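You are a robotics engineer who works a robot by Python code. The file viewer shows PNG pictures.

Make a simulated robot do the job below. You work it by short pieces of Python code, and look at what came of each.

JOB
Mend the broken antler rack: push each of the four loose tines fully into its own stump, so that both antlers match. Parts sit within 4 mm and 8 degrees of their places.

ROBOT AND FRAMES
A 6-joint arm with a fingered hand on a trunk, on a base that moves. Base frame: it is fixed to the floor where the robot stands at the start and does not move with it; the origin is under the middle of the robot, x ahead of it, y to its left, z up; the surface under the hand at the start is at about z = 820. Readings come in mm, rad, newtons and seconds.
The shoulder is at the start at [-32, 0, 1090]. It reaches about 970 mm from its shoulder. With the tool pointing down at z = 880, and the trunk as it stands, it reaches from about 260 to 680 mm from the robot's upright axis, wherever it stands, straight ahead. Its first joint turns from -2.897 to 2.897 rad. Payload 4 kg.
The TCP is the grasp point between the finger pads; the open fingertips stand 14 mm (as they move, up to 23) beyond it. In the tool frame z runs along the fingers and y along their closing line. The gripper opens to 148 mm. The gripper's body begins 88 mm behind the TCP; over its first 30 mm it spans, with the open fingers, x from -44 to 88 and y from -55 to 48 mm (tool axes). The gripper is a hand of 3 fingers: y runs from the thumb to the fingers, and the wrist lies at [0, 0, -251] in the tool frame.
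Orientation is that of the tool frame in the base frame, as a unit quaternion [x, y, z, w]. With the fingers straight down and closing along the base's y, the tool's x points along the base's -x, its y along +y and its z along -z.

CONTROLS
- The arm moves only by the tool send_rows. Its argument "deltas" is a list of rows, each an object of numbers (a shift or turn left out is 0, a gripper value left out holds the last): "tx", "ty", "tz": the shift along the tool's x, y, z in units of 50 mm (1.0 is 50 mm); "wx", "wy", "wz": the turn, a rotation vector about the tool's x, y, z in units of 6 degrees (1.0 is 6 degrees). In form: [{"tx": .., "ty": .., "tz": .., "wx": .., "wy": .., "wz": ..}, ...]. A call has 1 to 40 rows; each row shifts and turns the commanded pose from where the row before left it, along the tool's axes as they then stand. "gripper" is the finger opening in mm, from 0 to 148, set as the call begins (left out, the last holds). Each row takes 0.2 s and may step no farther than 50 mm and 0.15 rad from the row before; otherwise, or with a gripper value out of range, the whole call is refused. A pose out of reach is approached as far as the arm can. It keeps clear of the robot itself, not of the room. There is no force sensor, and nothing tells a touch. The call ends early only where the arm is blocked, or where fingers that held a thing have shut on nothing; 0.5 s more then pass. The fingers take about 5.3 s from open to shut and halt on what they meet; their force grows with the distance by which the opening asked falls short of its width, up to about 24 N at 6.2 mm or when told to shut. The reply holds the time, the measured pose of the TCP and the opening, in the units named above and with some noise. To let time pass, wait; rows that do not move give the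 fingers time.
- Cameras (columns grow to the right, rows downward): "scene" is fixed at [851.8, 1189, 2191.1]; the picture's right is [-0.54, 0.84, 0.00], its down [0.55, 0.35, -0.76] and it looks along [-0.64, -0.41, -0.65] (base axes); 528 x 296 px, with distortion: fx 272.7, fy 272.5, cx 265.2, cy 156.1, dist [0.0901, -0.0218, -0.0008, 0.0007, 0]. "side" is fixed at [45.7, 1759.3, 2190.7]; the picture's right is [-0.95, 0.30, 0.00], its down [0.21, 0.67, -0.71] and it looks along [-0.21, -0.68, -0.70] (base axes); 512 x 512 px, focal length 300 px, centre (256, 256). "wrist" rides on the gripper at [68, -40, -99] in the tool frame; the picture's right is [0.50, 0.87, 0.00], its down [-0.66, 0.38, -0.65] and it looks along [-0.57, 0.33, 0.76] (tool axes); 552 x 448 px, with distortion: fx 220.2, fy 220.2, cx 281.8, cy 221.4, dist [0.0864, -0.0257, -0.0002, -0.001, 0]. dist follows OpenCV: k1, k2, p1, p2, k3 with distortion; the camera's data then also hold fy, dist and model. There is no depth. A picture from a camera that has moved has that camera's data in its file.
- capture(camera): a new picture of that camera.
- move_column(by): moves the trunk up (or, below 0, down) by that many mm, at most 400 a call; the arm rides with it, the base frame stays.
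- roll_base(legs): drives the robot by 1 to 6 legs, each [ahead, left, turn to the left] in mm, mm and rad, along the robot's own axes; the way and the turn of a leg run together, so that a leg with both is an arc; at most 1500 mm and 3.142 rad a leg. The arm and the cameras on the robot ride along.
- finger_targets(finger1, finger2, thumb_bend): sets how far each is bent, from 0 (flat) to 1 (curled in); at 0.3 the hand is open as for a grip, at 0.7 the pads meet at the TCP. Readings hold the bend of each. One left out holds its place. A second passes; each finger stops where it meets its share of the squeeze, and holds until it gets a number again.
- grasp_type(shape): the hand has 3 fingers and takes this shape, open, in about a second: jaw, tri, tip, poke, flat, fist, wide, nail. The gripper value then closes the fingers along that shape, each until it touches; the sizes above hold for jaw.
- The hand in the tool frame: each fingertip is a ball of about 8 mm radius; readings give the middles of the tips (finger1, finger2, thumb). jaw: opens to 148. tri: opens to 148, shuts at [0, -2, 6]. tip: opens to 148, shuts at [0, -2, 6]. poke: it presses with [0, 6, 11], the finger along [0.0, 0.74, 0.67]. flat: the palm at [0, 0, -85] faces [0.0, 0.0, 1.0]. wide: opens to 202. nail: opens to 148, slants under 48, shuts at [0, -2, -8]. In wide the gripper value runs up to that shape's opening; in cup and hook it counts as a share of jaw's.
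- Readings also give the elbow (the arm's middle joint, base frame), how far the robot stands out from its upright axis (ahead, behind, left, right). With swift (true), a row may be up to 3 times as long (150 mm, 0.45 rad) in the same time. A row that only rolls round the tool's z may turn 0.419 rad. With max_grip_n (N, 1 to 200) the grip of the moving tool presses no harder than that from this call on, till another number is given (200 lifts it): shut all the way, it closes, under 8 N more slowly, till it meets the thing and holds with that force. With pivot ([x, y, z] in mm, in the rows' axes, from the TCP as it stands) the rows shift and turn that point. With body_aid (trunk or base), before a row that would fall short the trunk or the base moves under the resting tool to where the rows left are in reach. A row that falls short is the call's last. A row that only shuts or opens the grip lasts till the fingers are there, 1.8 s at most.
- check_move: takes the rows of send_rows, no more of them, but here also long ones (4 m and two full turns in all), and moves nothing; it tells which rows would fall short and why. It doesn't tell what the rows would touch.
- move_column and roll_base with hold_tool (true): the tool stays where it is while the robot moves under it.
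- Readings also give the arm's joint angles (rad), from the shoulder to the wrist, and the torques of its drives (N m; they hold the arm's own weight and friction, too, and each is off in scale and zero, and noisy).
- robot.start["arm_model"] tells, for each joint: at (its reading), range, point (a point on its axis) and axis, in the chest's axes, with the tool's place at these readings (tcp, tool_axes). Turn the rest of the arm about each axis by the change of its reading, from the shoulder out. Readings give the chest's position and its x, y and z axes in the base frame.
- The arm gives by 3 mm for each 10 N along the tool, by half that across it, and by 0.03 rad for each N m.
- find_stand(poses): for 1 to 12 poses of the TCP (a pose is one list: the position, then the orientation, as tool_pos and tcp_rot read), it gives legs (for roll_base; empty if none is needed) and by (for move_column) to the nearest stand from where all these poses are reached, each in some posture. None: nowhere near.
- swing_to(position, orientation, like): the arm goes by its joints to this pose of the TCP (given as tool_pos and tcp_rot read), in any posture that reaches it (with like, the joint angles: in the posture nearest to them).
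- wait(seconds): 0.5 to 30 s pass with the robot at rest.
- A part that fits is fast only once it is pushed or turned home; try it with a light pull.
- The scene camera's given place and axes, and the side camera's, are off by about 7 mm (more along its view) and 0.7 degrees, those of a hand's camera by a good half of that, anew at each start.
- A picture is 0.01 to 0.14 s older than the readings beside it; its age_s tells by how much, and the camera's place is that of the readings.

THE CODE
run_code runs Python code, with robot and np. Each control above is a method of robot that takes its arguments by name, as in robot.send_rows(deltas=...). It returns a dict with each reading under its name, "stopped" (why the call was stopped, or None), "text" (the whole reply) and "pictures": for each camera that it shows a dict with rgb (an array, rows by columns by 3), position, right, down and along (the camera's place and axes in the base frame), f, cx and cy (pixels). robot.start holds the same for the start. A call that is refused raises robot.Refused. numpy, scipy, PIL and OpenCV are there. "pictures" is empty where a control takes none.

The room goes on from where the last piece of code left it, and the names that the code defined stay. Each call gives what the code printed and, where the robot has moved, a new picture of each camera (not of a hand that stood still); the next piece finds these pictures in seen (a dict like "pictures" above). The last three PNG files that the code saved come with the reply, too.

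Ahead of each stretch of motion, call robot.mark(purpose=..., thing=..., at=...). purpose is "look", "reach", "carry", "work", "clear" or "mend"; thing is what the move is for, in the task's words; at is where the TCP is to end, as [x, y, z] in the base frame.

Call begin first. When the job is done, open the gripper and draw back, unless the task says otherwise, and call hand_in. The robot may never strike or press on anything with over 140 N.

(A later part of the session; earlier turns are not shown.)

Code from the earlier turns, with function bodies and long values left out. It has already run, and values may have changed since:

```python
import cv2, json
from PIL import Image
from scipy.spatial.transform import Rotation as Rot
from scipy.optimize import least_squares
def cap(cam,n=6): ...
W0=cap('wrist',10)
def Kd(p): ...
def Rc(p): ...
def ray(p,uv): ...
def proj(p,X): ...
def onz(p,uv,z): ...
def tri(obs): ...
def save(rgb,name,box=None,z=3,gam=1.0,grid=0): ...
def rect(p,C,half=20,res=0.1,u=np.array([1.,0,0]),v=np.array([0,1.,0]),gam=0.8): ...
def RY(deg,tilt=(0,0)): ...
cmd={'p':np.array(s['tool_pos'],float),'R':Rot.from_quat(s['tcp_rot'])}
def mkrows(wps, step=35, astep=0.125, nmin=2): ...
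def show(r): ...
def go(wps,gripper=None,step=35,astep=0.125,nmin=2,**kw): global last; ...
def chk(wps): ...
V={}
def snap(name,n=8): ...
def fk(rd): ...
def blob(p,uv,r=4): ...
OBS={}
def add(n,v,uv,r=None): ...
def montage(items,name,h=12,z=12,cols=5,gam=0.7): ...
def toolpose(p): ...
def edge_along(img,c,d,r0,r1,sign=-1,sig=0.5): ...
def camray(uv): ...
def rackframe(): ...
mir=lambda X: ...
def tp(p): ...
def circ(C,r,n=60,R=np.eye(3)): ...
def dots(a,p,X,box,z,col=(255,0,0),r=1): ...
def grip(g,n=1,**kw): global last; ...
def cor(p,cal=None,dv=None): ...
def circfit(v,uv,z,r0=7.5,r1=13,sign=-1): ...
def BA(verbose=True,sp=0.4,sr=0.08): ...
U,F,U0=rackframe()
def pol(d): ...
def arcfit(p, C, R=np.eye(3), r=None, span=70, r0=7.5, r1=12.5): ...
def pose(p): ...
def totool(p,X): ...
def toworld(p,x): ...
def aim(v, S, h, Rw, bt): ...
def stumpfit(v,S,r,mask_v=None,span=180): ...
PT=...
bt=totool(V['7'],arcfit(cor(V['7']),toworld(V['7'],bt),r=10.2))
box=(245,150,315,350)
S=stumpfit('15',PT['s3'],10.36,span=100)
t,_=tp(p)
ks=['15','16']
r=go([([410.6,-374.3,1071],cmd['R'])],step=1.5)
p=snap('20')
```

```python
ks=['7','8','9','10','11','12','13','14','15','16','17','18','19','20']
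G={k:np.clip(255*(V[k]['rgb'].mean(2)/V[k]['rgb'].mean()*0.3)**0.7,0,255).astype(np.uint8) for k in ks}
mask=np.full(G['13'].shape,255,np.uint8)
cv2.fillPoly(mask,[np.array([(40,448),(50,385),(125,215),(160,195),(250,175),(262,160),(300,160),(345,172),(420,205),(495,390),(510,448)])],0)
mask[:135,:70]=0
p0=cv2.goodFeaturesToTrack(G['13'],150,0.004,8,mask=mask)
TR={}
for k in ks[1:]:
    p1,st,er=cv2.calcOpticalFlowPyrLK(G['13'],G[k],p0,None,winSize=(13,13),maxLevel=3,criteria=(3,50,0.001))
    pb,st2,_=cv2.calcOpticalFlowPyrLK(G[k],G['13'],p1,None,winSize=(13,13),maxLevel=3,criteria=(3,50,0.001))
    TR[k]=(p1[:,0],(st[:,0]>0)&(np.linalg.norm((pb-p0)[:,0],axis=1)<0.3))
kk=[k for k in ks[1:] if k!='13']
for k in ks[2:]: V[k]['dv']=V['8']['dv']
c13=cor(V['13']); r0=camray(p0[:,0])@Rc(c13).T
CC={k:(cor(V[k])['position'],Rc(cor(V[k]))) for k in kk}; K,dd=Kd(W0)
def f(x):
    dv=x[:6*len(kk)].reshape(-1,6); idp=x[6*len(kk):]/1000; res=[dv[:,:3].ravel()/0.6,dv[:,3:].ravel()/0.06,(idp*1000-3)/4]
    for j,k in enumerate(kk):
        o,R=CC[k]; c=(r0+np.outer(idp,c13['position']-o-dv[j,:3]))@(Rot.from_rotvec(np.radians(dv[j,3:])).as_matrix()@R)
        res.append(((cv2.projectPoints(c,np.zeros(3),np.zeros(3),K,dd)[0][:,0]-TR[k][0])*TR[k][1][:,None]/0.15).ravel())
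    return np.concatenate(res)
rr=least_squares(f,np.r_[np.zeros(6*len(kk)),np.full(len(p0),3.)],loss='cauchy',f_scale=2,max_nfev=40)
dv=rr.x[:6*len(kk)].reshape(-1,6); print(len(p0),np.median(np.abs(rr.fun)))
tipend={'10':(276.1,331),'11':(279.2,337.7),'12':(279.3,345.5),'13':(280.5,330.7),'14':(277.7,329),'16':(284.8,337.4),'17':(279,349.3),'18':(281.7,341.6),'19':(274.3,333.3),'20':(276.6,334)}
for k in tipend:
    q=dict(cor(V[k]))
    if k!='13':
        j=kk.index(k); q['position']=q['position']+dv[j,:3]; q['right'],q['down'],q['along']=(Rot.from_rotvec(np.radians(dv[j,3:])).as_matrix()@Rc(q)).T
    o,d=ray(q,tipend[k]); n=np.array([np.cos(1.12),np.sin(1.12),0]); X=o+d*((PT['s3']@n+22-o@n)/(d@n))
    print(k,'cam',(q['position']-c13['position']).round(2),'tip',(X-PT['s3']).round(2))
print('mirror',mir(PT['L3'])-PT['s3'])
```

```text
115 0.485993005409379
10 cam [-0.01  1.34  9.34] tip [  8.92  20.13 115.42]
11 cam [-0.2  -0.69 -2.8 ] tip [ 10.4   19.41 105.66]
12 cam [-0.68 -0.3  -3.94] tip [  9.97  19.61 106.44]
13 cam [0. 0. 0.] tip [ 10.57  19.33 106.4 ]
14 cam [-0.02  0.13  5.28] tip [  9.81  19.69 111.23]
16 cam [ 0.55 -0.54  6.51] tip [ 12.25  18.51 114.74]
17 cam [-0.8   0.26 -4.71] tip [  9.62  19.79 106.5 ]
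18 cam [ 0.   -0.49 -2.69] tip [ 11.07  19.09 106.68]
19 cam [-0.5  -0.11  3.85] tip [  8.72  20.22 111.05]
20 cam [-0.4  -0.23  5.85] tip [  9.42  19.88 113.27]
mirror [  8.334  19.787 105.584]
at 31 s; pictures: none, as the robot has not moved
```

```python
ims=[]
for k in ['8','9','15']:
    S=stumpfit(k,PT['s3'],10.36,span=100)
    im=rect(cor(V[k]),S,9,0.04,U,F,gam=0.8).copy()
    for a in range(-8,9,2):
        for b in range(-8,9,2): cv2.circle(im,(int(225+a*25),int(225+b*25)),1,(0,255,255),-1)
    ims.append(im)
Image.fromarray(np.hstack(ims)).save('a.png')
from scipy.special import erf
def pegfit(k,S,bmask,show=True):
    p=cor(V[k]); c=proj(p,S)[0]; x0,y0=int(c[0])-11,int(c[1])-11; ss=4
    xs=x0+(np.arange(23*ss)+.5)/ss-.5; ys=y0+(np.arange(20*ss)+.5)/ss-.5
    XX,YY=np.meshgrid(xs,ys); d=camray(np.c_[XX.ravel(),YY.ravel()])@Rc(p).T
    Q=p['position']+d*((S[2]-p['position'][2])/d[:,2])[:,None]-S; u=(Q@U).reshape(XX.shape);w=(Q@F).reshape(XX.shape)
    g=p['rgb'].mean(2)[y0:y0+20,x0:x0+23]; px,py=np.meshgrid(x0+np.arange(23),y0+np.arange(20))
    m=bmask(px,py)&(np.hypot(u,w)[ss//2::ss,ss//2::ss]<8)
    H=lambda z:0.5+0.5*np.tanh(z/0.12)
    def model(x):
        top,hw,sl,cu,cw,ang,a,b,e,sg=x
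        sock=H(top-w)*H(w+4.7)*H(hw+sl*(w-4)-np.abs(u))
        ca,sa=np.cos(np.radians(ang)),np.sin(np.radians(ang)); uu=ca*(u-cu)+sa*(w-cw); ww=-sa*(u-cu)+ca*(w-cw)
        peg=H(-ww)*H(0.28*ww-uu)
        im=(a*(1-sock)+e*sock)*(1-peg)+b*peg
        return cv2.resize(cv2.GaussianBlur(im,(25,25),abs(sg)*ss),(23,20),interpolation=cv2.INTER_AREA)
    best=min([least_squares(lambda x:np.r_[(model(x)-g)[m],(x[8]-5)*3],[4.1,4.7,0.28,cu,cw,0,150,110,5,0.5]) for cu,cw in [(2,2),(1,0),(3,3)]],key=lambda r:r.cost)
    sd=np.sqrt(np.diag(np.linalg.pinv(best.jac.T@best.jac)))*best.fun.std()
    print(k,best.x.round(2),'ang sd',sd[5].round(1),'rms',best.fun.std().round(1))
for k in ['8','9','15']:
    S=stumpfit(k,PT['s3'],10.36,span=100); pegfit(k,S,lambda x,y:y<174.9+(x-281)**2/28)
```

```text
stump [ 409.24 -376.74 1029.68] vs [0.08 0.08 0.  ] rms 0.13
stump [ 408.85 -376.71 1029.68] vs [-0.3   0.11  0.  ] rms 0.14
stump [ 407.84 -376.27 1029.68] vs [-1.31  0.55  0.  ] rms 0.1
stump [ 409.24 -376.74 1029.68] vs [0.08 0.08 0.  ] rms 0.13
8 [  4.08   4.72   0.25   0.64   0.99   2.3  119.79  73.17   0.91   0.52] ang sd 1.4 rms 6.4
stump [ 408.85 -376.71 1029.68] vs [-0.3   0.11  0.  ] rms 0.14
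9 [  4.05   4.35   0.17   1.52   3.1    2.33 104.17  78.19   3.02   0.49] ang sd 2.6 rms 13.3
stump [ 407.84 -376.27 1029.68] vs [-1.31  0.55  0.  ] rms 0.1
15 [  4.16   4.38   0.11  -1.13   3.05  72.43 113.72  53.78   4.24   0.6 ] ang sd 1.9 rms 13.1
at 31 s; pictures: a.png
```

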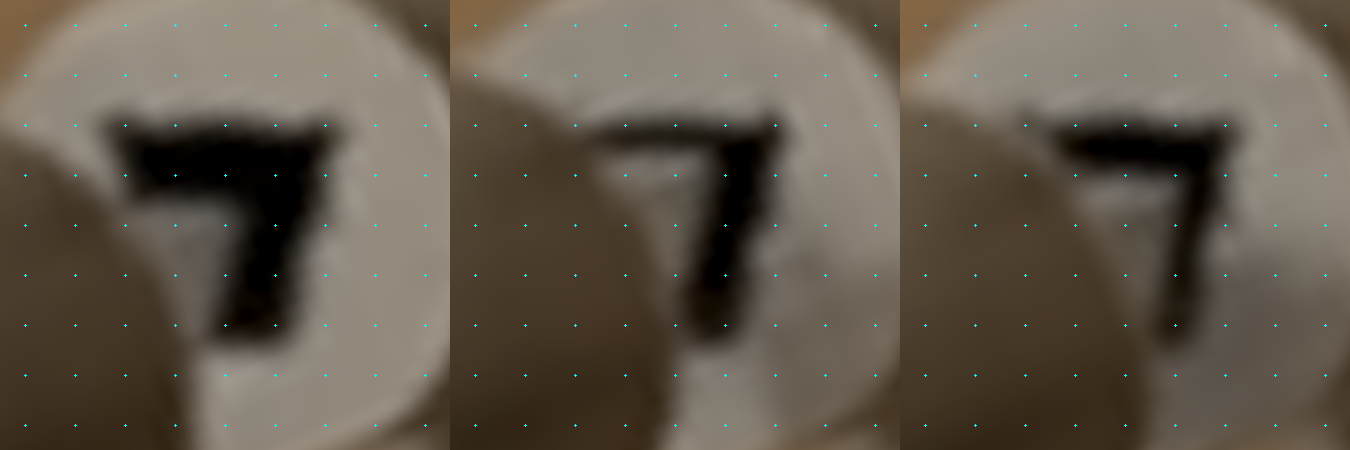

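```python
robot.mark(purpose='work',thing='loose tine (second longest): lift clear and press home again',at=[411,-374,1062])
Rn=Rot.from_euler('z',1.5,degrees=True)*cmd['R']
r=go([([410.3,-374.2,1085],Rn)],step=4,gripper=0,max_grip_n=200)
p=snap('21');tp(p);p['dv']=V['8']['dv']
S=stumpfit('21',PT['s3'],10.36,span=100); print(toworld(p,bt)-S)
Image.fromarray(np.hstack([save(V[k]['rgb'],None,box,6,0.6,10) for k in ['9','15','21']])).save('b.png')
```

```text
t 32.4 stopped None pos [409.6, -374.9, 1083.6] err [-0.7 -0.7 -1.4] rerr [ 0.16 -0.11  0.19] open 15.1
  tips [[12.1, 8.0, 4.5], [-13.4, 7.1, 5.2], [0.1, -12.5, 4.8]] 
  q [0.757, 0.457, 0.0, 1.241, 0.113, 1.332, 0.173] tau [2.23, -19.34, -0.11, -7.85, -0.03, 0.03, -0.01] chest [-62.6, -0.2, 1094.2] [4.0, -2.8, 0.001]
21 cam in tool [  69.237  -39.102 -100.175]
tool [ 410.56 -374.47 1084.56] vs cmd [ 0.26 -0.27 -0.44] [ 0.31 -0.17  0.16]
stump [ 409.5  -376.62 1029.68] vs [0.34 0.2  0.  ] rms 0.13
[-0.297 -1.246 18.877]
at 32 s; pictures: scene, wrist, side, b.png
```

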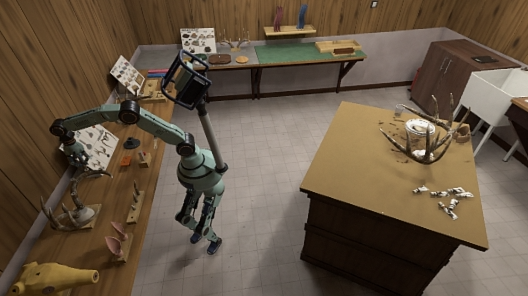

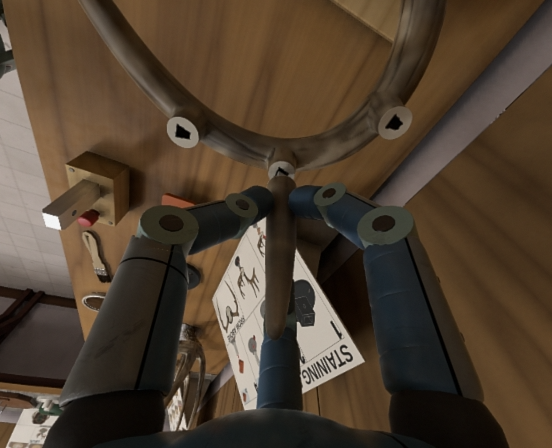

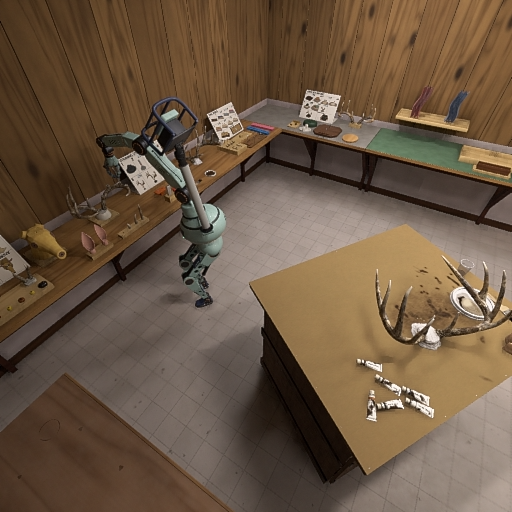

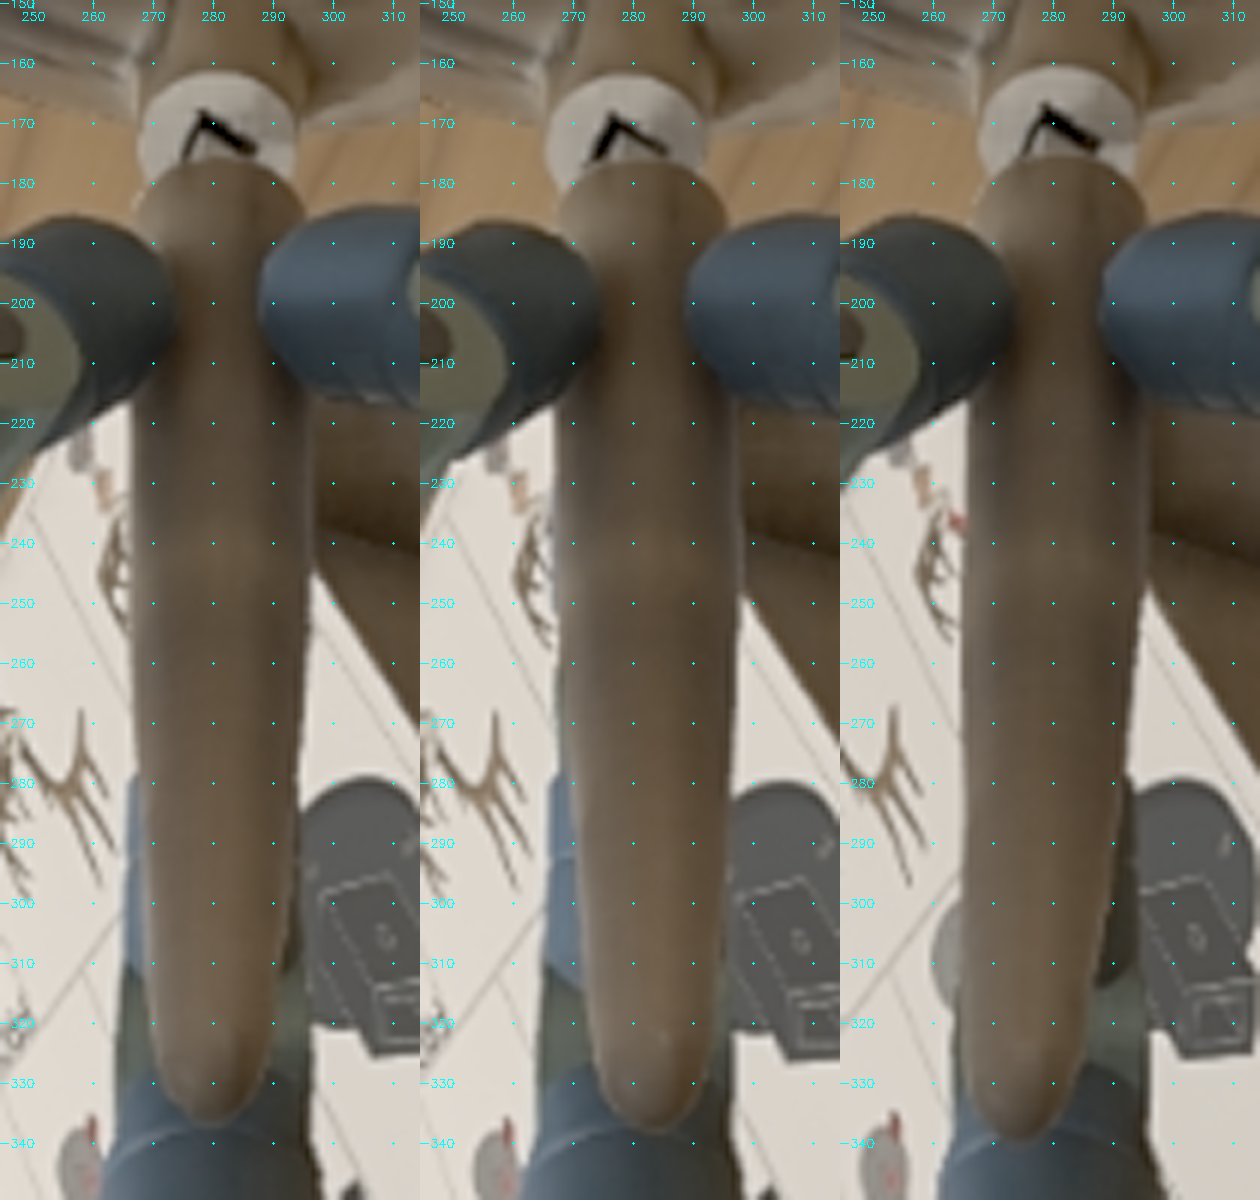

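```python
r=go([([410.4,-374.2,1078],cmd['R'])],step=3)
ks=[]
if r['joint torques'][1]<-18:
    r=go([([410.6,-374.2,1066],cmd['R'])],step=4)
    p=snap('22');tp(p);ks.append('22')
    r=go([([411.2,-374.0,1047],cmd['R'])],step=4)
    p=snap('23');tp(p);ks.append('23')
    Image.fromarray(np.hstack([save(V[k]['rgb'],None,(245,150,315,370),6,0.6,10) for k in ['17']+ks])).save('b.png')
```

```text
t 33.5 stopped None pos [408.3, -374.8, 1079.2] err [-2.1 -0.6  1.2] rerr [ 0.16 -0.11  0.19] open 15.1
  tips [[12.1, 8.0, 4.5], [-13.4, 7.1, 5.2], [0.1, -12.5, 4.8]] 
  q [0.756, 0.457, 0.0, 1.258, 0.113, 1.312, 0.173] tau [1.9, -18.37, -0.16, -7.19, 0.09, 0.22, 0.05] chest [-62.7, -0.3, 1094.2] [4.0, -2.8, 0.001]
t 35.0 stopped None pos [410.0, -373.5, 1065.0] err [-0.6  0.7 -1. ] rerr [ 0.13 -0.    0.19] open 15.2
  tips [[10.9, 8.3, 5.5], [-13.6, 7.3, 5.1], [-0.7, -11.9, 5.0]] 
  q [0.752, 0.464, 0.0, 1.283, 0.113, 1.281, 0.171] tau [1.58, -19.12, -0.12, -6.9, 0.29, 0.15, 0.0] chest [-62.7, -0.3, 1094.2] [4.0, -2.8, 0.001]
22 cam in tool [ 66.732 -38.853 -99.979]
tool [ 409.16 -374.86 1065.83] vs cmd [-1.44 -0.66 -0.17] [ 0.17 -0.17  0.08]
t 36.4 stopped None pos [408.1, -373.9, 1060.8] err [-3.1  0.1 13.8] rerr [-0.5  -0.68  0.19] open 17.4
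  tips [[11.0, 8.6, 4.6], [-13.6, 7.3, 5.1], [0.0, -12.0, 4.6]] 
  q [0.75, 0.466, 0.0, 1.299, 0.112, 1.253, 0.173] tau [-1.72, -0.57, -0.12, 3.81, 0.75, 0.3, 0.02] chest [-64.1, 0.2, 1093.7] [4.0, -2.8, 0.001]
23 cam in tool [ 70.392 -38.843 -98.67 ]
tool [ 410.12 -373.23 1060.44] vs cmd [-1.08  0.77 13.44] [-0.47 -0.7   0.19]
at 36 s; pictures: scene, wrist, side, b.png
```

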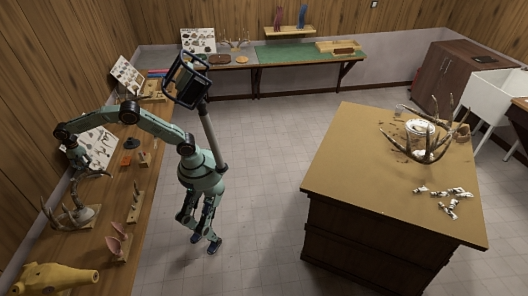

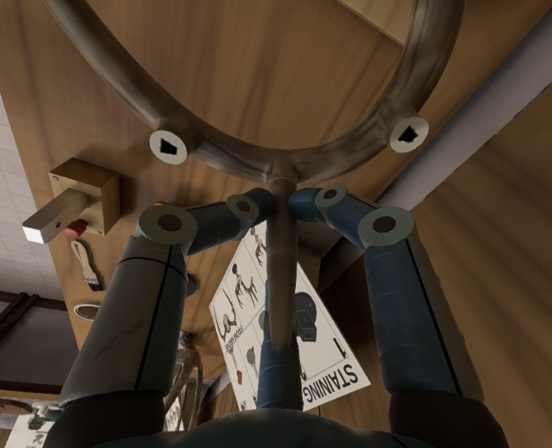

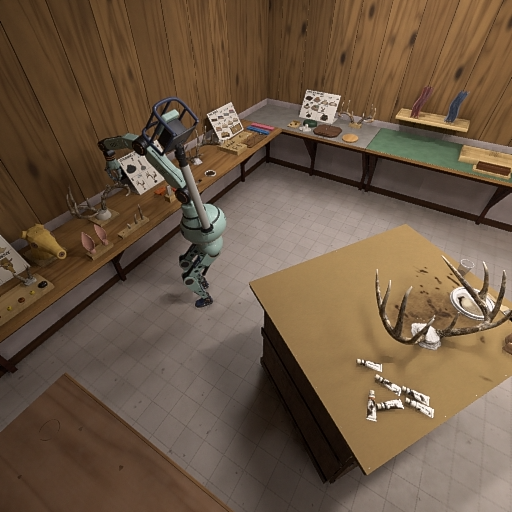

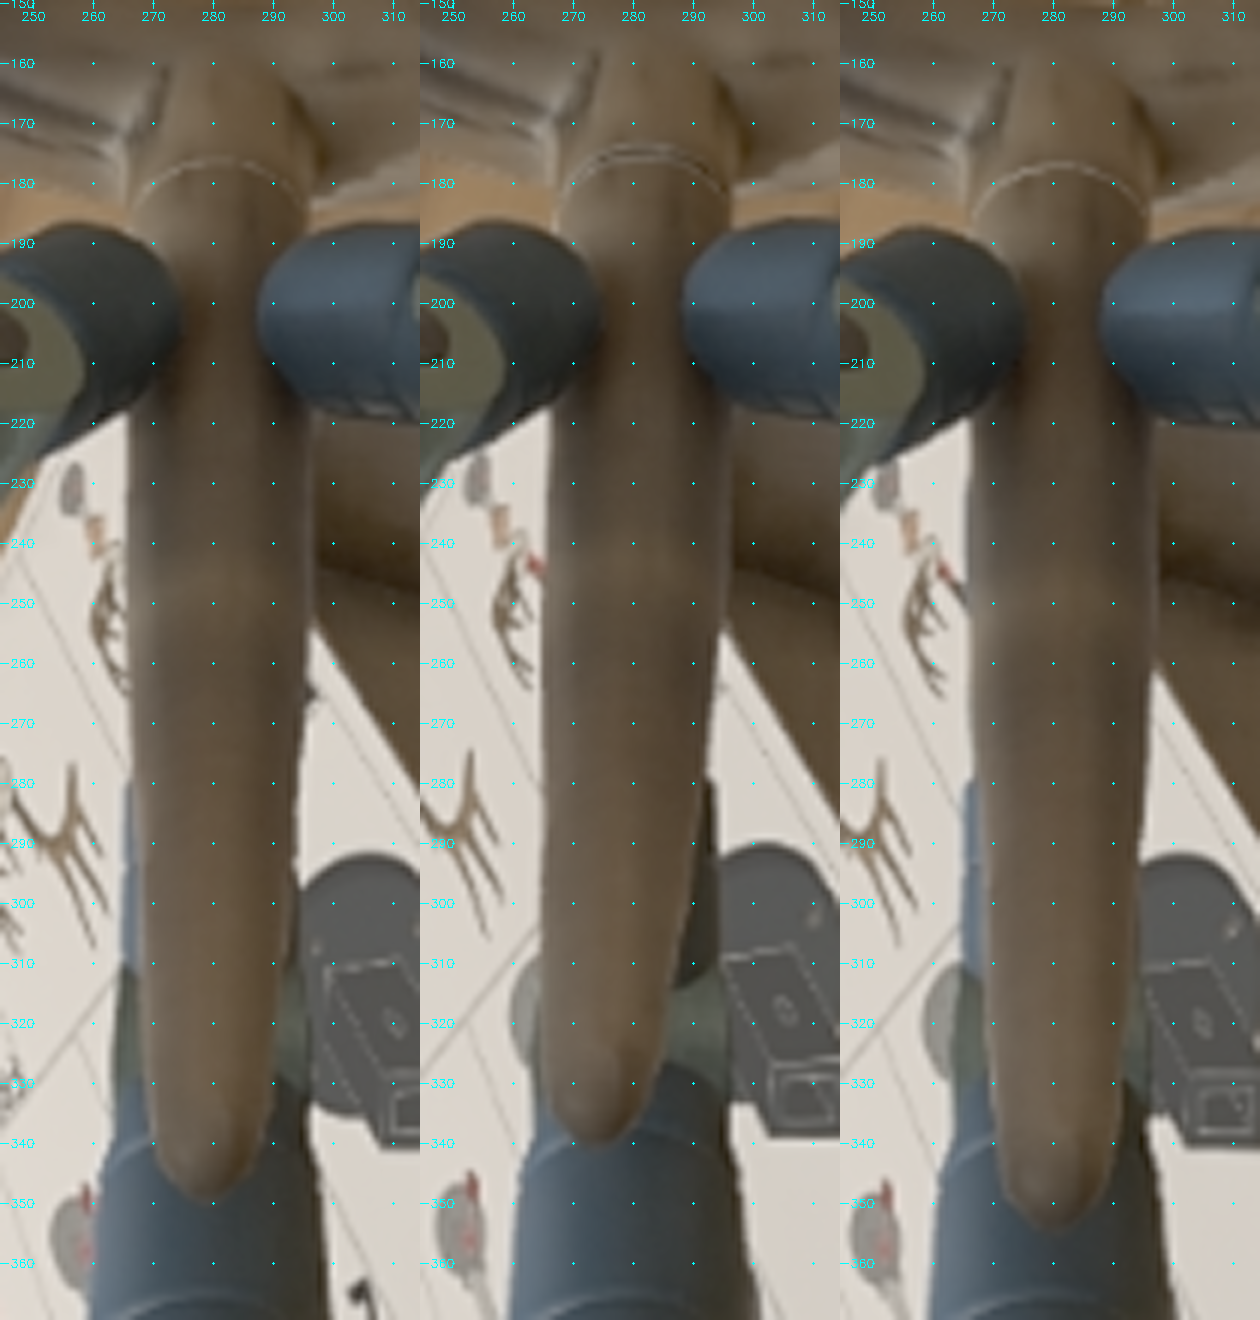

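```python
robot.mark(purpose='work',thing='light pull on the seated tine',at=[411,-374,1069])
r=go([([410.4,-374.2,1061],cmd['R'])],step=6)
p=snap('24');tp(p)
r=grip(0,9,max_grip_n=1)
p=snap('25');tp(p)
r=go([([410.4,-374.2,1069],cmd['R'])],step=2)
p=snap('26');tp(p)
Image.fromarray(np.hstack([save(V[k]['rgb'],None,(250,150,310,370),6,0.6,10) for k in ['23','24','25','26']])).save('b.png')
```

```text
t 37.4 stopped None pos [410.8, -374.9, 1062.0] err [ 0.4 -0.7  1. ] rerr [ 0.05 -0.15  0.19] open 16.6
  tips [[11.0, 8.6, 4.6], [-13.8, 7.2, 5.0], [0.0, -12.0, 4.6]] 
  q [0.752, 0.468, 0.0, 1.288, 0.113, 1.272, 0.171] tau [1.41, -16.24, -0.16, -5.86, 0.44, 0.32, -0.01] chest [-62.4, -0.0, 1093.9] [4.0, -2.8, 0.001]
24 cam in tool [ 67.609 -40.157 -99.687]
tool [ 409.78 -374.75 1062.63] vs cmd [-0.62 -0.55  1.63] [ 0.1  -0.14  0.21]
t 39.3 stopped None pos [408.6, -375.4, 1060.5] err [-1.8 -1.2 -0.5] rerr [ 0.13 -0.    0.19] open 14.2
  tips [[12.4, 8.0, 6.1], [-16.1, 8.8, 7.0], [0.2, -13.7, 5.6]] 
  q [0.752, 0.469, 0.0, 1.29, 0.113, 1.271, 0.169] tau [1.53, -17.3, -0.12, -6.38, 0.21, -0.01, 0.02] chest [-62.4, -0.0, 1094.1] [4.0, -2.8, 0.001]
25 cam in tool [  70.022  -39.326 -100.485]
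tool [ 410.23 -374.55 1061.88] vs cmd [-0.17 -0.35  0.88] [ 0.15 -0.14  0.17]
t 40.6 stopped None pos [409.8, -374.1, 1068.7] err [-0.6  0.1 -0.3] rerr [ 0.13 -0.    0.19] open 13.9
  tips [[12.4, 8.0, 6.1], [-15.7, 8.0, 7.0], [0.2, -13.7, 5.6]] 
  q [0.752, 0.463, 0.0, 1.278, 0.113, 1.29, 0.173] tau [1.97, -19.3, -0.2, -7.9, 0.07, -0.01, 0.03] chest [-62.2, -0.1, 1094.1] [4.0, -2.8, 0.001]
26 cam in tool [ 68.979 -39.578 -99.481]
tool [ 410.49 -373.54 1068.97] vs cmd [ 0.09  0.66 -0.03] [ 0.22 -0.15  0.2 ]
at 41 s; pictures: scene, wrist, side, b.png
```

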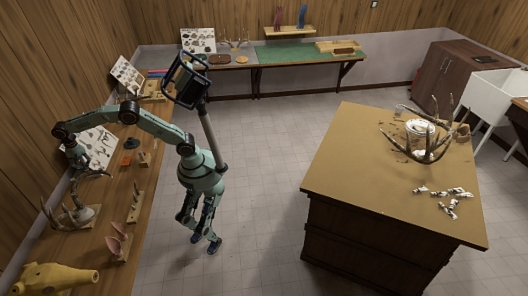

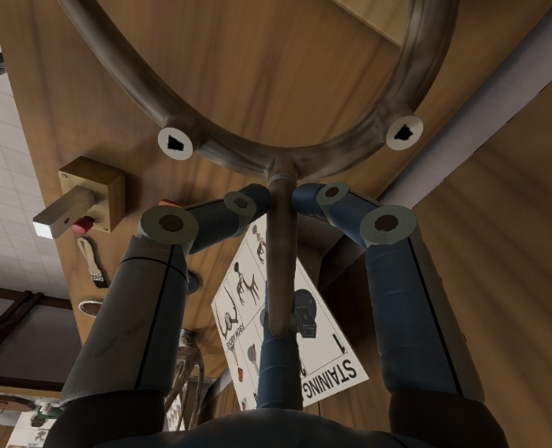

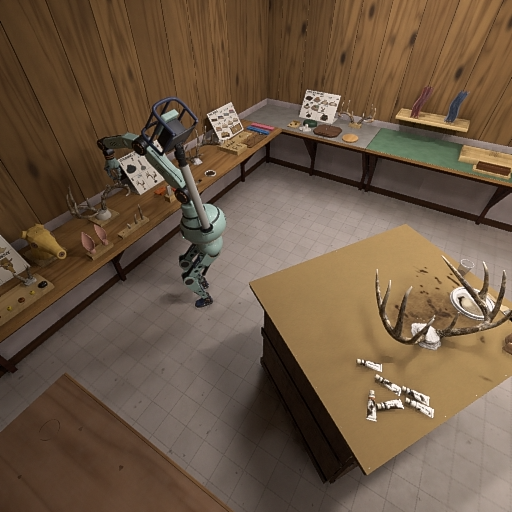

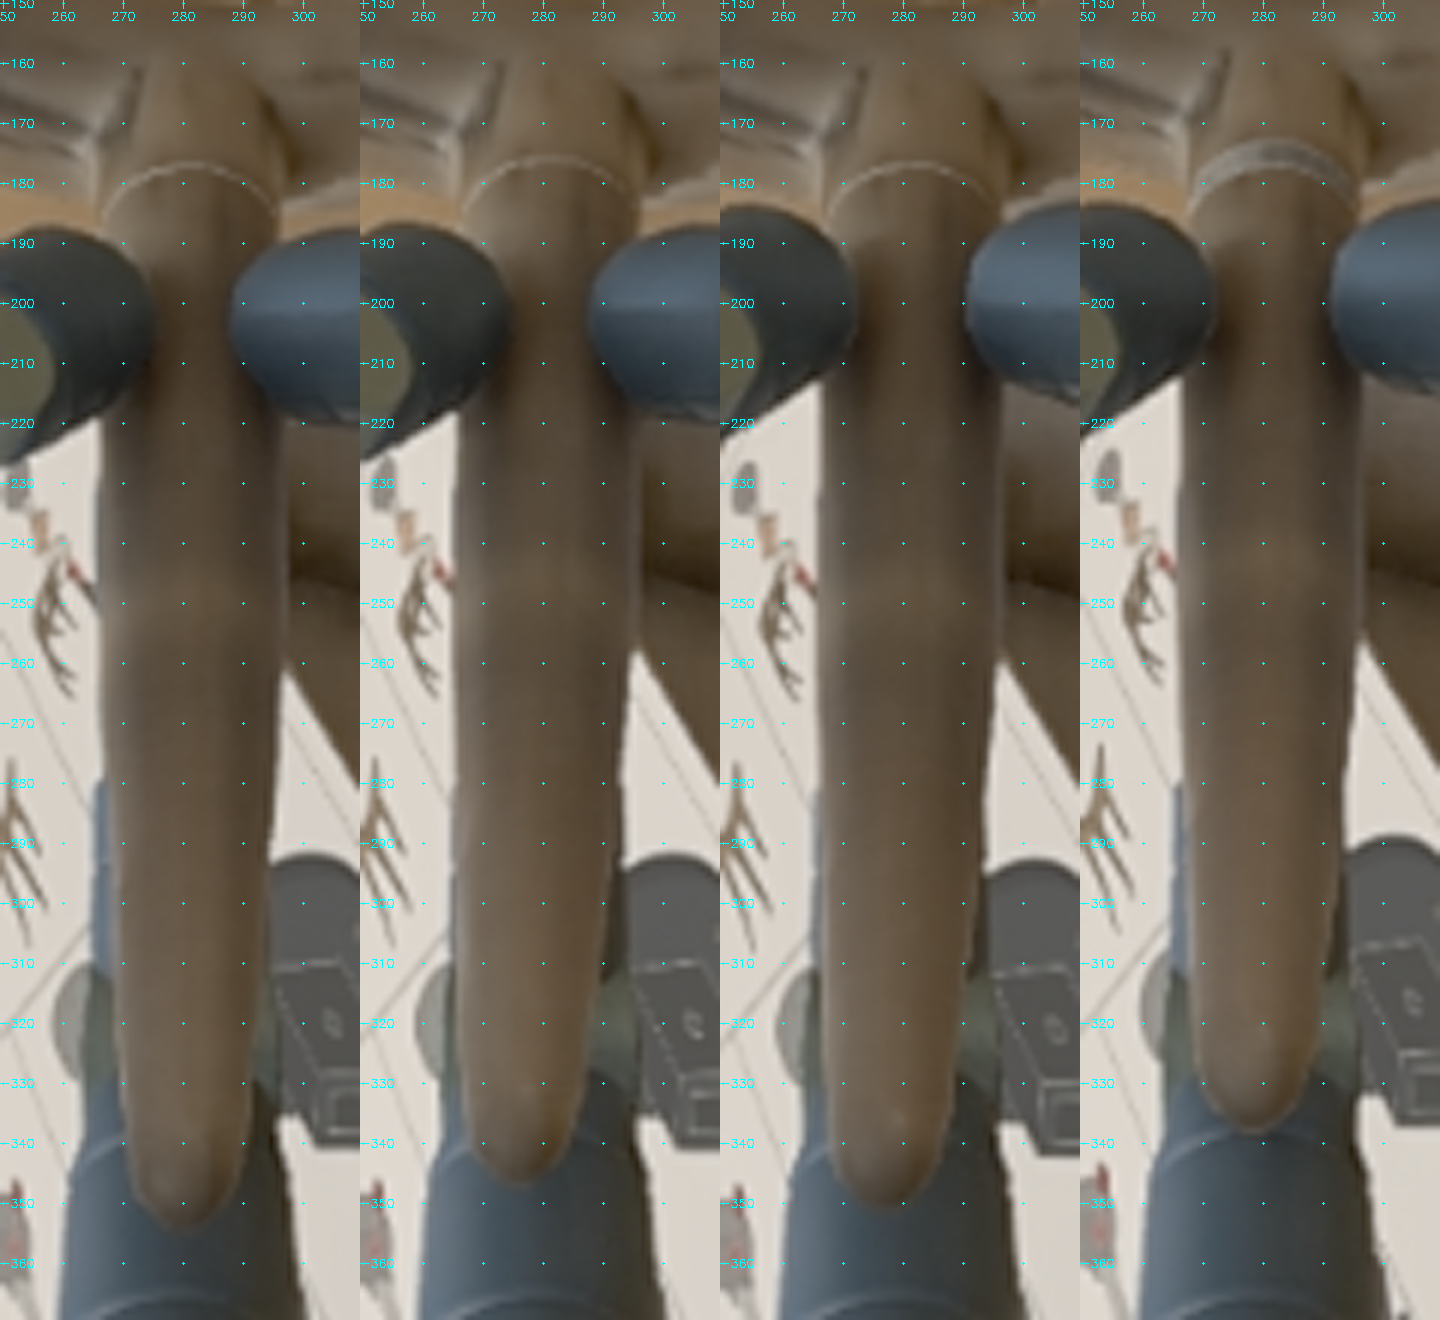

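```python
robot.mark(purpose='work',thing='loose tine (second longest): lift clear and press home again',at=[411,-374,1062])
r=go([([410.5,-374.3,1084.5],cmd['R'])],step=4,gripper=0,max_grip_n=200)
p=snap('27');tp(p);p['dv']=V['8']['dv']
S=stumpfit('27',PT['s3'],10.36,span=100); print(toworld(p,bt)-S)
Image.fromarray(np.hstack([save(V[k]['rgb'],None,(245,150,315,370),6,0.6,10) for k in ['9','21','27']])).save('b.png')
```

```text
t 42.1 stopped None pos [409.8, -374.6, 1083.0] err [-0.7 -0.3 -1.5] rerr [ 0.16 -0.11  0.19] open 15.4
  tips [[11.2, 7.7, 5.2], [-15.4, 7.2, 6.3], [-0.7, -12.1, 4.3]] 
  q [0.756, 0.456, 0.0, 1.244, 0.113, 1.33, 0.173] tau [2.61, -19.54, -0.12, -7.83, 0.03, 0.07, -0.02] chest [-62.2, -0.1, 1094.1] [4.0, -2.8, 0.001]
27 cam in tool [  68.077  -40.919 -100.466]
tool [ 408.87 -373.73 1084.48] vs cmd [-1.63  0.57 -0.02] [ 0.11 -0.2   0.2 ]
stump [ 407.75 -377.35 1029.68] vs [-1.41 -0.53  0.  ] rms 0.12
[-0.209  0.103 18.813]
at 42 s; pictures: scene, wrist, side, b.png
```

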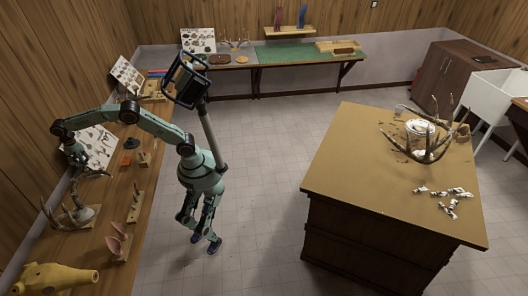

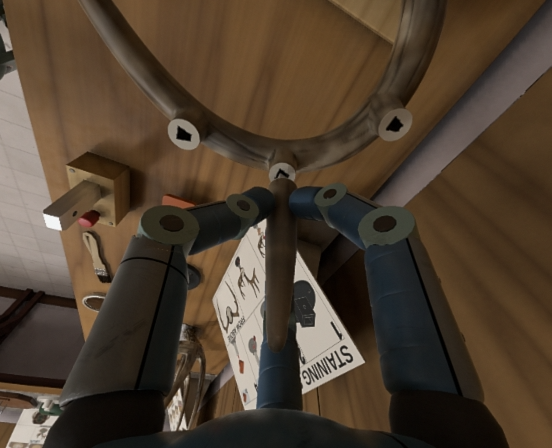

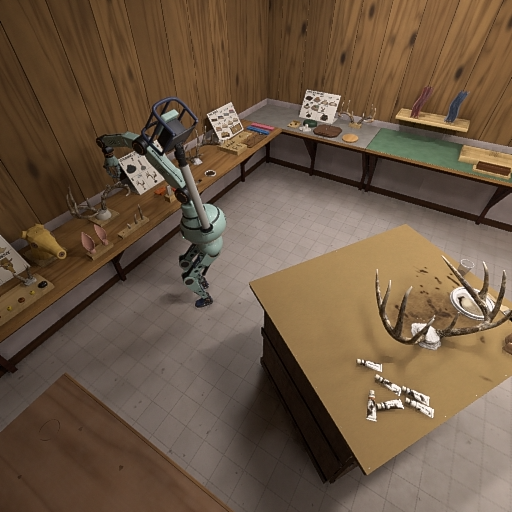

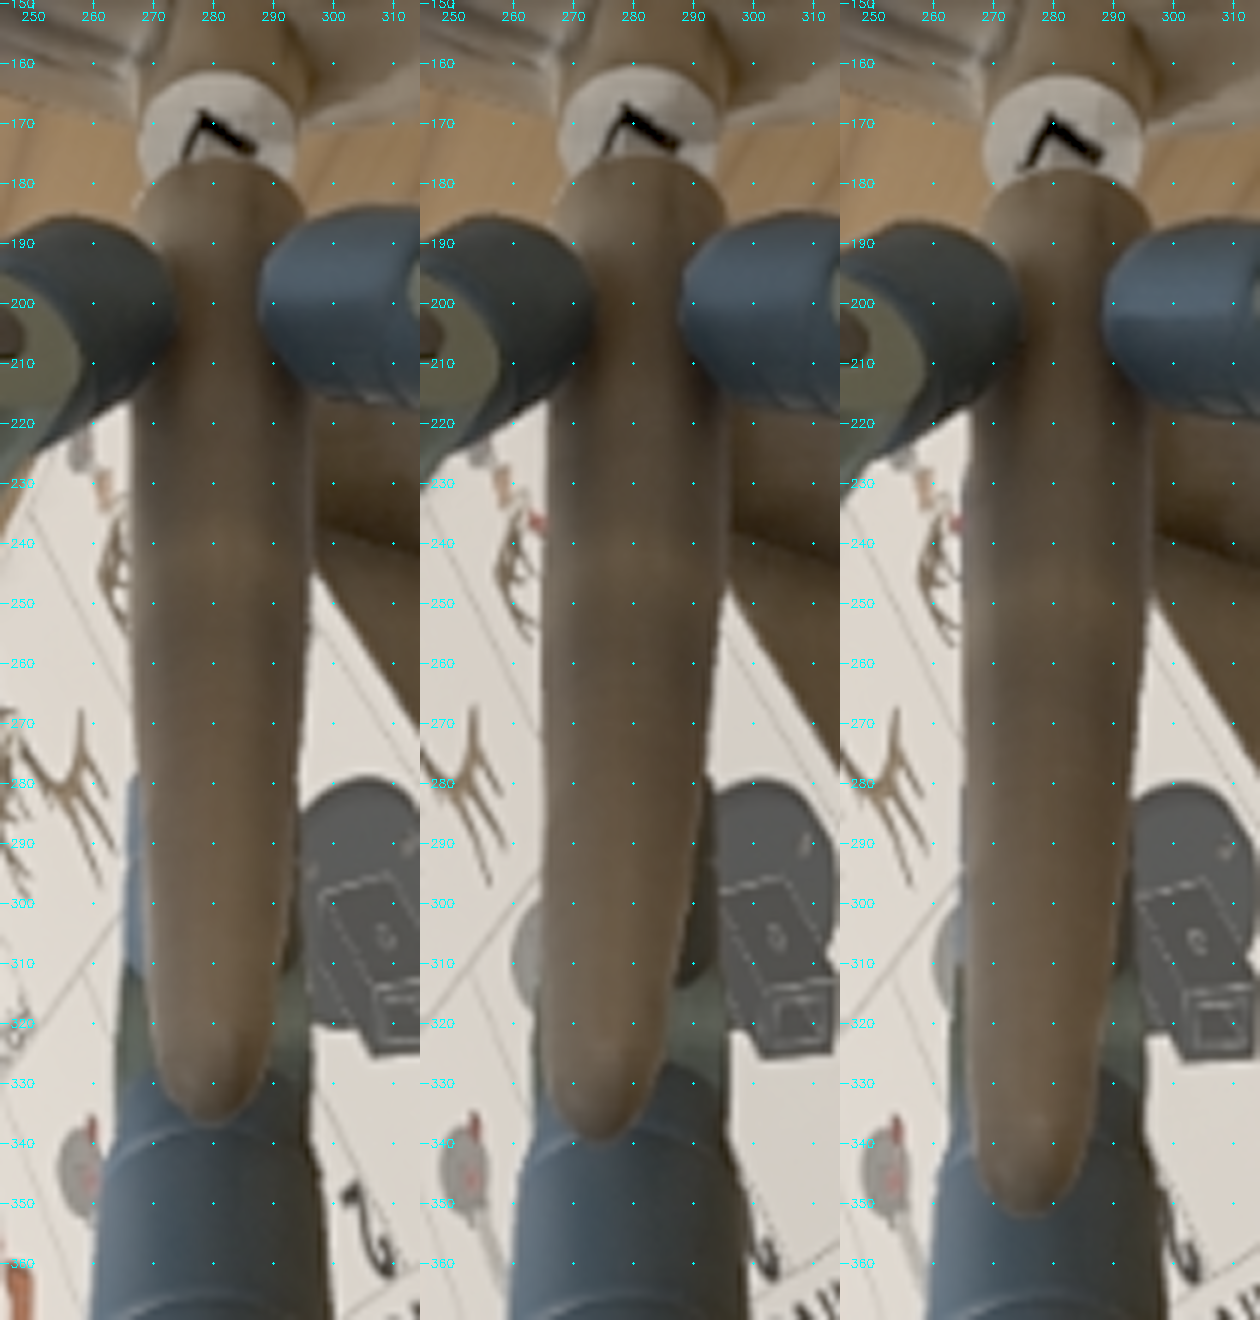

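```python
r=go([([410.6,-374.3,1075],cmd['R'])],step=3)
ks=['27']
if r['joint torques'][1]<-17.5:
    r=go([([410.9,-374.1,1051],cmd['R'])],step=4)
p=snap('28');tp(p);ks.append('28')
Image.fromarray(np.hstack([save(V[k]['rgb'],None,(245,150,315,380),6,0.6,10) for k in ks])).save('b.png')
```

```text
t 43.4 stopped None pos [409.5, -374.0, 1074.7] err [-1.1  0.3 -0.3] rerr [ 0.13 -0.    0.19] open 15.2
  tips [[12.5, 8.5, 4.9], [-15.4, 7.2, 6.3], [-0.7, -12.1, 4.3]] 
  q [0.752, 0.461, 0.0, 1.262, 0.112, 1.307, 0.175] tau [1.7, -19.76, -0.09, -7.39, 0.27, -0.15, 0.01] chest [-62.3, -0.2, 1094.1] [4.0, -2.8, 0.001]
t 45.1 stopped None pos [409.4, -375.3, 1059.9] err [-1.5 -1.2  8.9] rerr [-0.35 -0.4   0.19] open 15.8
  tips [[11.0, 9.3, 4.2], [-14.9, 7.8, 5.0], [-0.1, -10.7, 4.3]] 
  q [0.747, 0.463, 0.0, 1.306, 0.112, 1.253, 0.175] tau [-2.56, -8.32, -0.09, -0.1, 1.33, 0.47, 0.06] chest [-62.9, 0.0, 1094.8] [4.0, -2.8, 0.001]
28 cam in tool [ 69.071 -41.456 -98.765]
tool [ 408.91 -373.34 1059.64] vs cmd [-1.99  0.76  8.64] [-0.36 -0.45  0.2 ]
at 45 s; pictures: scene, wrist, side, b.png
```

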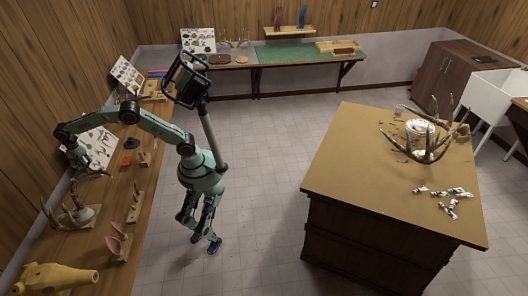

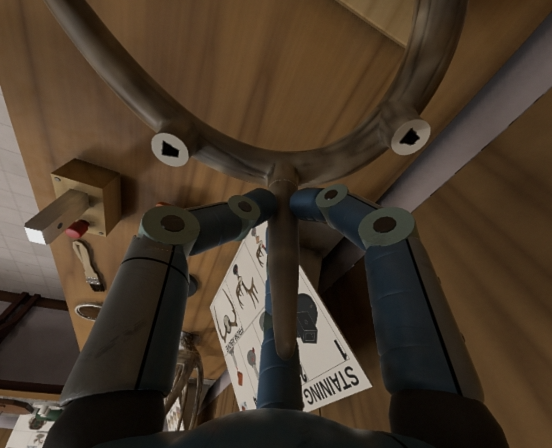

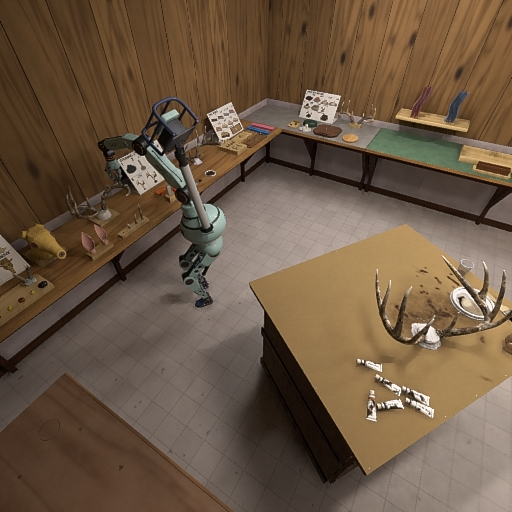

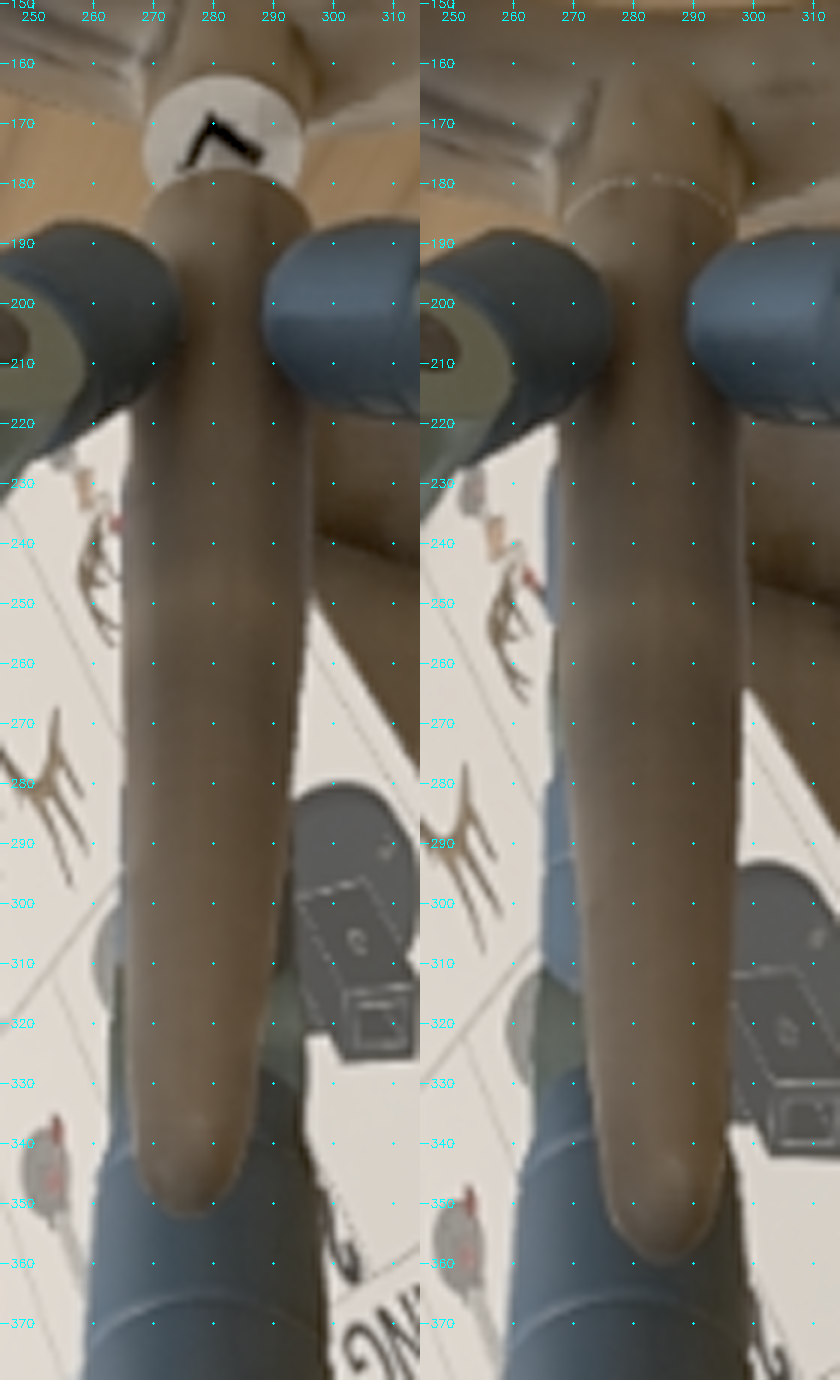

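```python
robot.mark(purpose='clear',thing='seated tine',at=[412,-371,1175])
r=go([([410.2,-374.3,1059],cmd['R'])],step=8)
r=grip(44)
p=snap('29');tp(p)
r=go([([410.4,-374,1100],cmd['R']),([413,-369,1175],cmd['R'])],step=28)
p=snap('30');tp(p)
S1=onz(cor(V['6']),OBS['s1']['6'],PT['L1'][2]-44.9); print('s1',S1,pol(mir(PT['L1'])-S1))
for v,uvs in [('2',[(123.5,215.7),(206.7,190)]),('5',[(171,223),(242,204)])]:
    for uv in uvs:
        o,d=ray(cor(V[v]),uv); t,R=pose(V[v]); o=(o-t)@R; d=d@R; print(v,o+d*(10-o[0])/d[0])
Image.fromarray(np.hstack([save(V[k]['rgb'],None,(220,90,340,380),4,0.6,10) for k in ['28','29','30']])).save('b.png')
```

```text
t 45.9 stopped None pos [409.5, -373.4, 1059.6] err [-0.7  0.9  0.6] rerr [-0.17 -0.22  0.19] open 15.8
  tips [[11.0, 8.2, 4.1], [-15.3, 8.1, 4.8], [-0.1, -10.7, 4.3]] 
  q [0.749, 0.463, 0.0, 1.302, 0.112, 1.26, 0.173] tau [1.12, -16.87, -0.09, -4.77, 0.52, 0.78, 0.0] chest [-62.4, -0.6, 1095.1] [4.0, -2.8, 0.001]
t 47.1 stopped None pos [408.9, -373.1, 1057.6] err [-1.3  1.2 -1.4] rerr [ 0.16 -0.11  0.08] open 45.0
  tips [[25.5, 14.6, 5.6], [-27.4, 14.7, 6.5], [-0.4, -29.3, 6.2]] 
  q [0.749, 0.464, 0.0, 1.306, 0.115, 1.258, 0.171] tau [2.41, -19.08, -0.14, -7.62, -0.02, 0.01, 0.03] chest [-62.1, -0.4, 1095.2] [4.0, -2.8, 0.001]
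29 cam in tool [  69.336  -40.341 -100.77 ]
tool [ 409.51 -371.97 1059.33] vs cmd [-0.69  2.33  0.33] [ 0.15 -0.23  0.2 ]
t 48.8 stopped None pos [414.2, -369.6, 1175.0] err [ 1.2 -0.6  0. ] rerr [ 0.16 -0.11  0.08] open 44.9
  tips [[25.5, 14.6, 5.6], [-27.4, 14.7, 6.5], [-0.4, -29.3, 6.2]] 
  q [0.763, 0.452, 0.0, 0.991, 0.11, 1.585, 0.195] tau [2.13, -18.5, -0.04, -7.61, 0.0, 0.06, 0.05] chest [-62.2, -0.4, 1095.2] [4.0, -2.8, 0.001]
30 cam in tool [ 69.478 -40.35  -97.47 ]
tool [ 414.76 -368.25 1173.39] vs cmd [ 1.76  0.75 -1.61] [ 0.21 -0.15  0.18]
s1 [ 543.199 -316.367  978.191] (8.9, 105.9, 44.9)
2 [ 10.    -58.569 -44.132]
2 [ 10.    -41.078 -16.637]
5 [ 10.    -46.639 -40.728]
5 [ 10.    -25.261 -15.862]
at 49 s; pictures: scene, wrist, side, b.png
```

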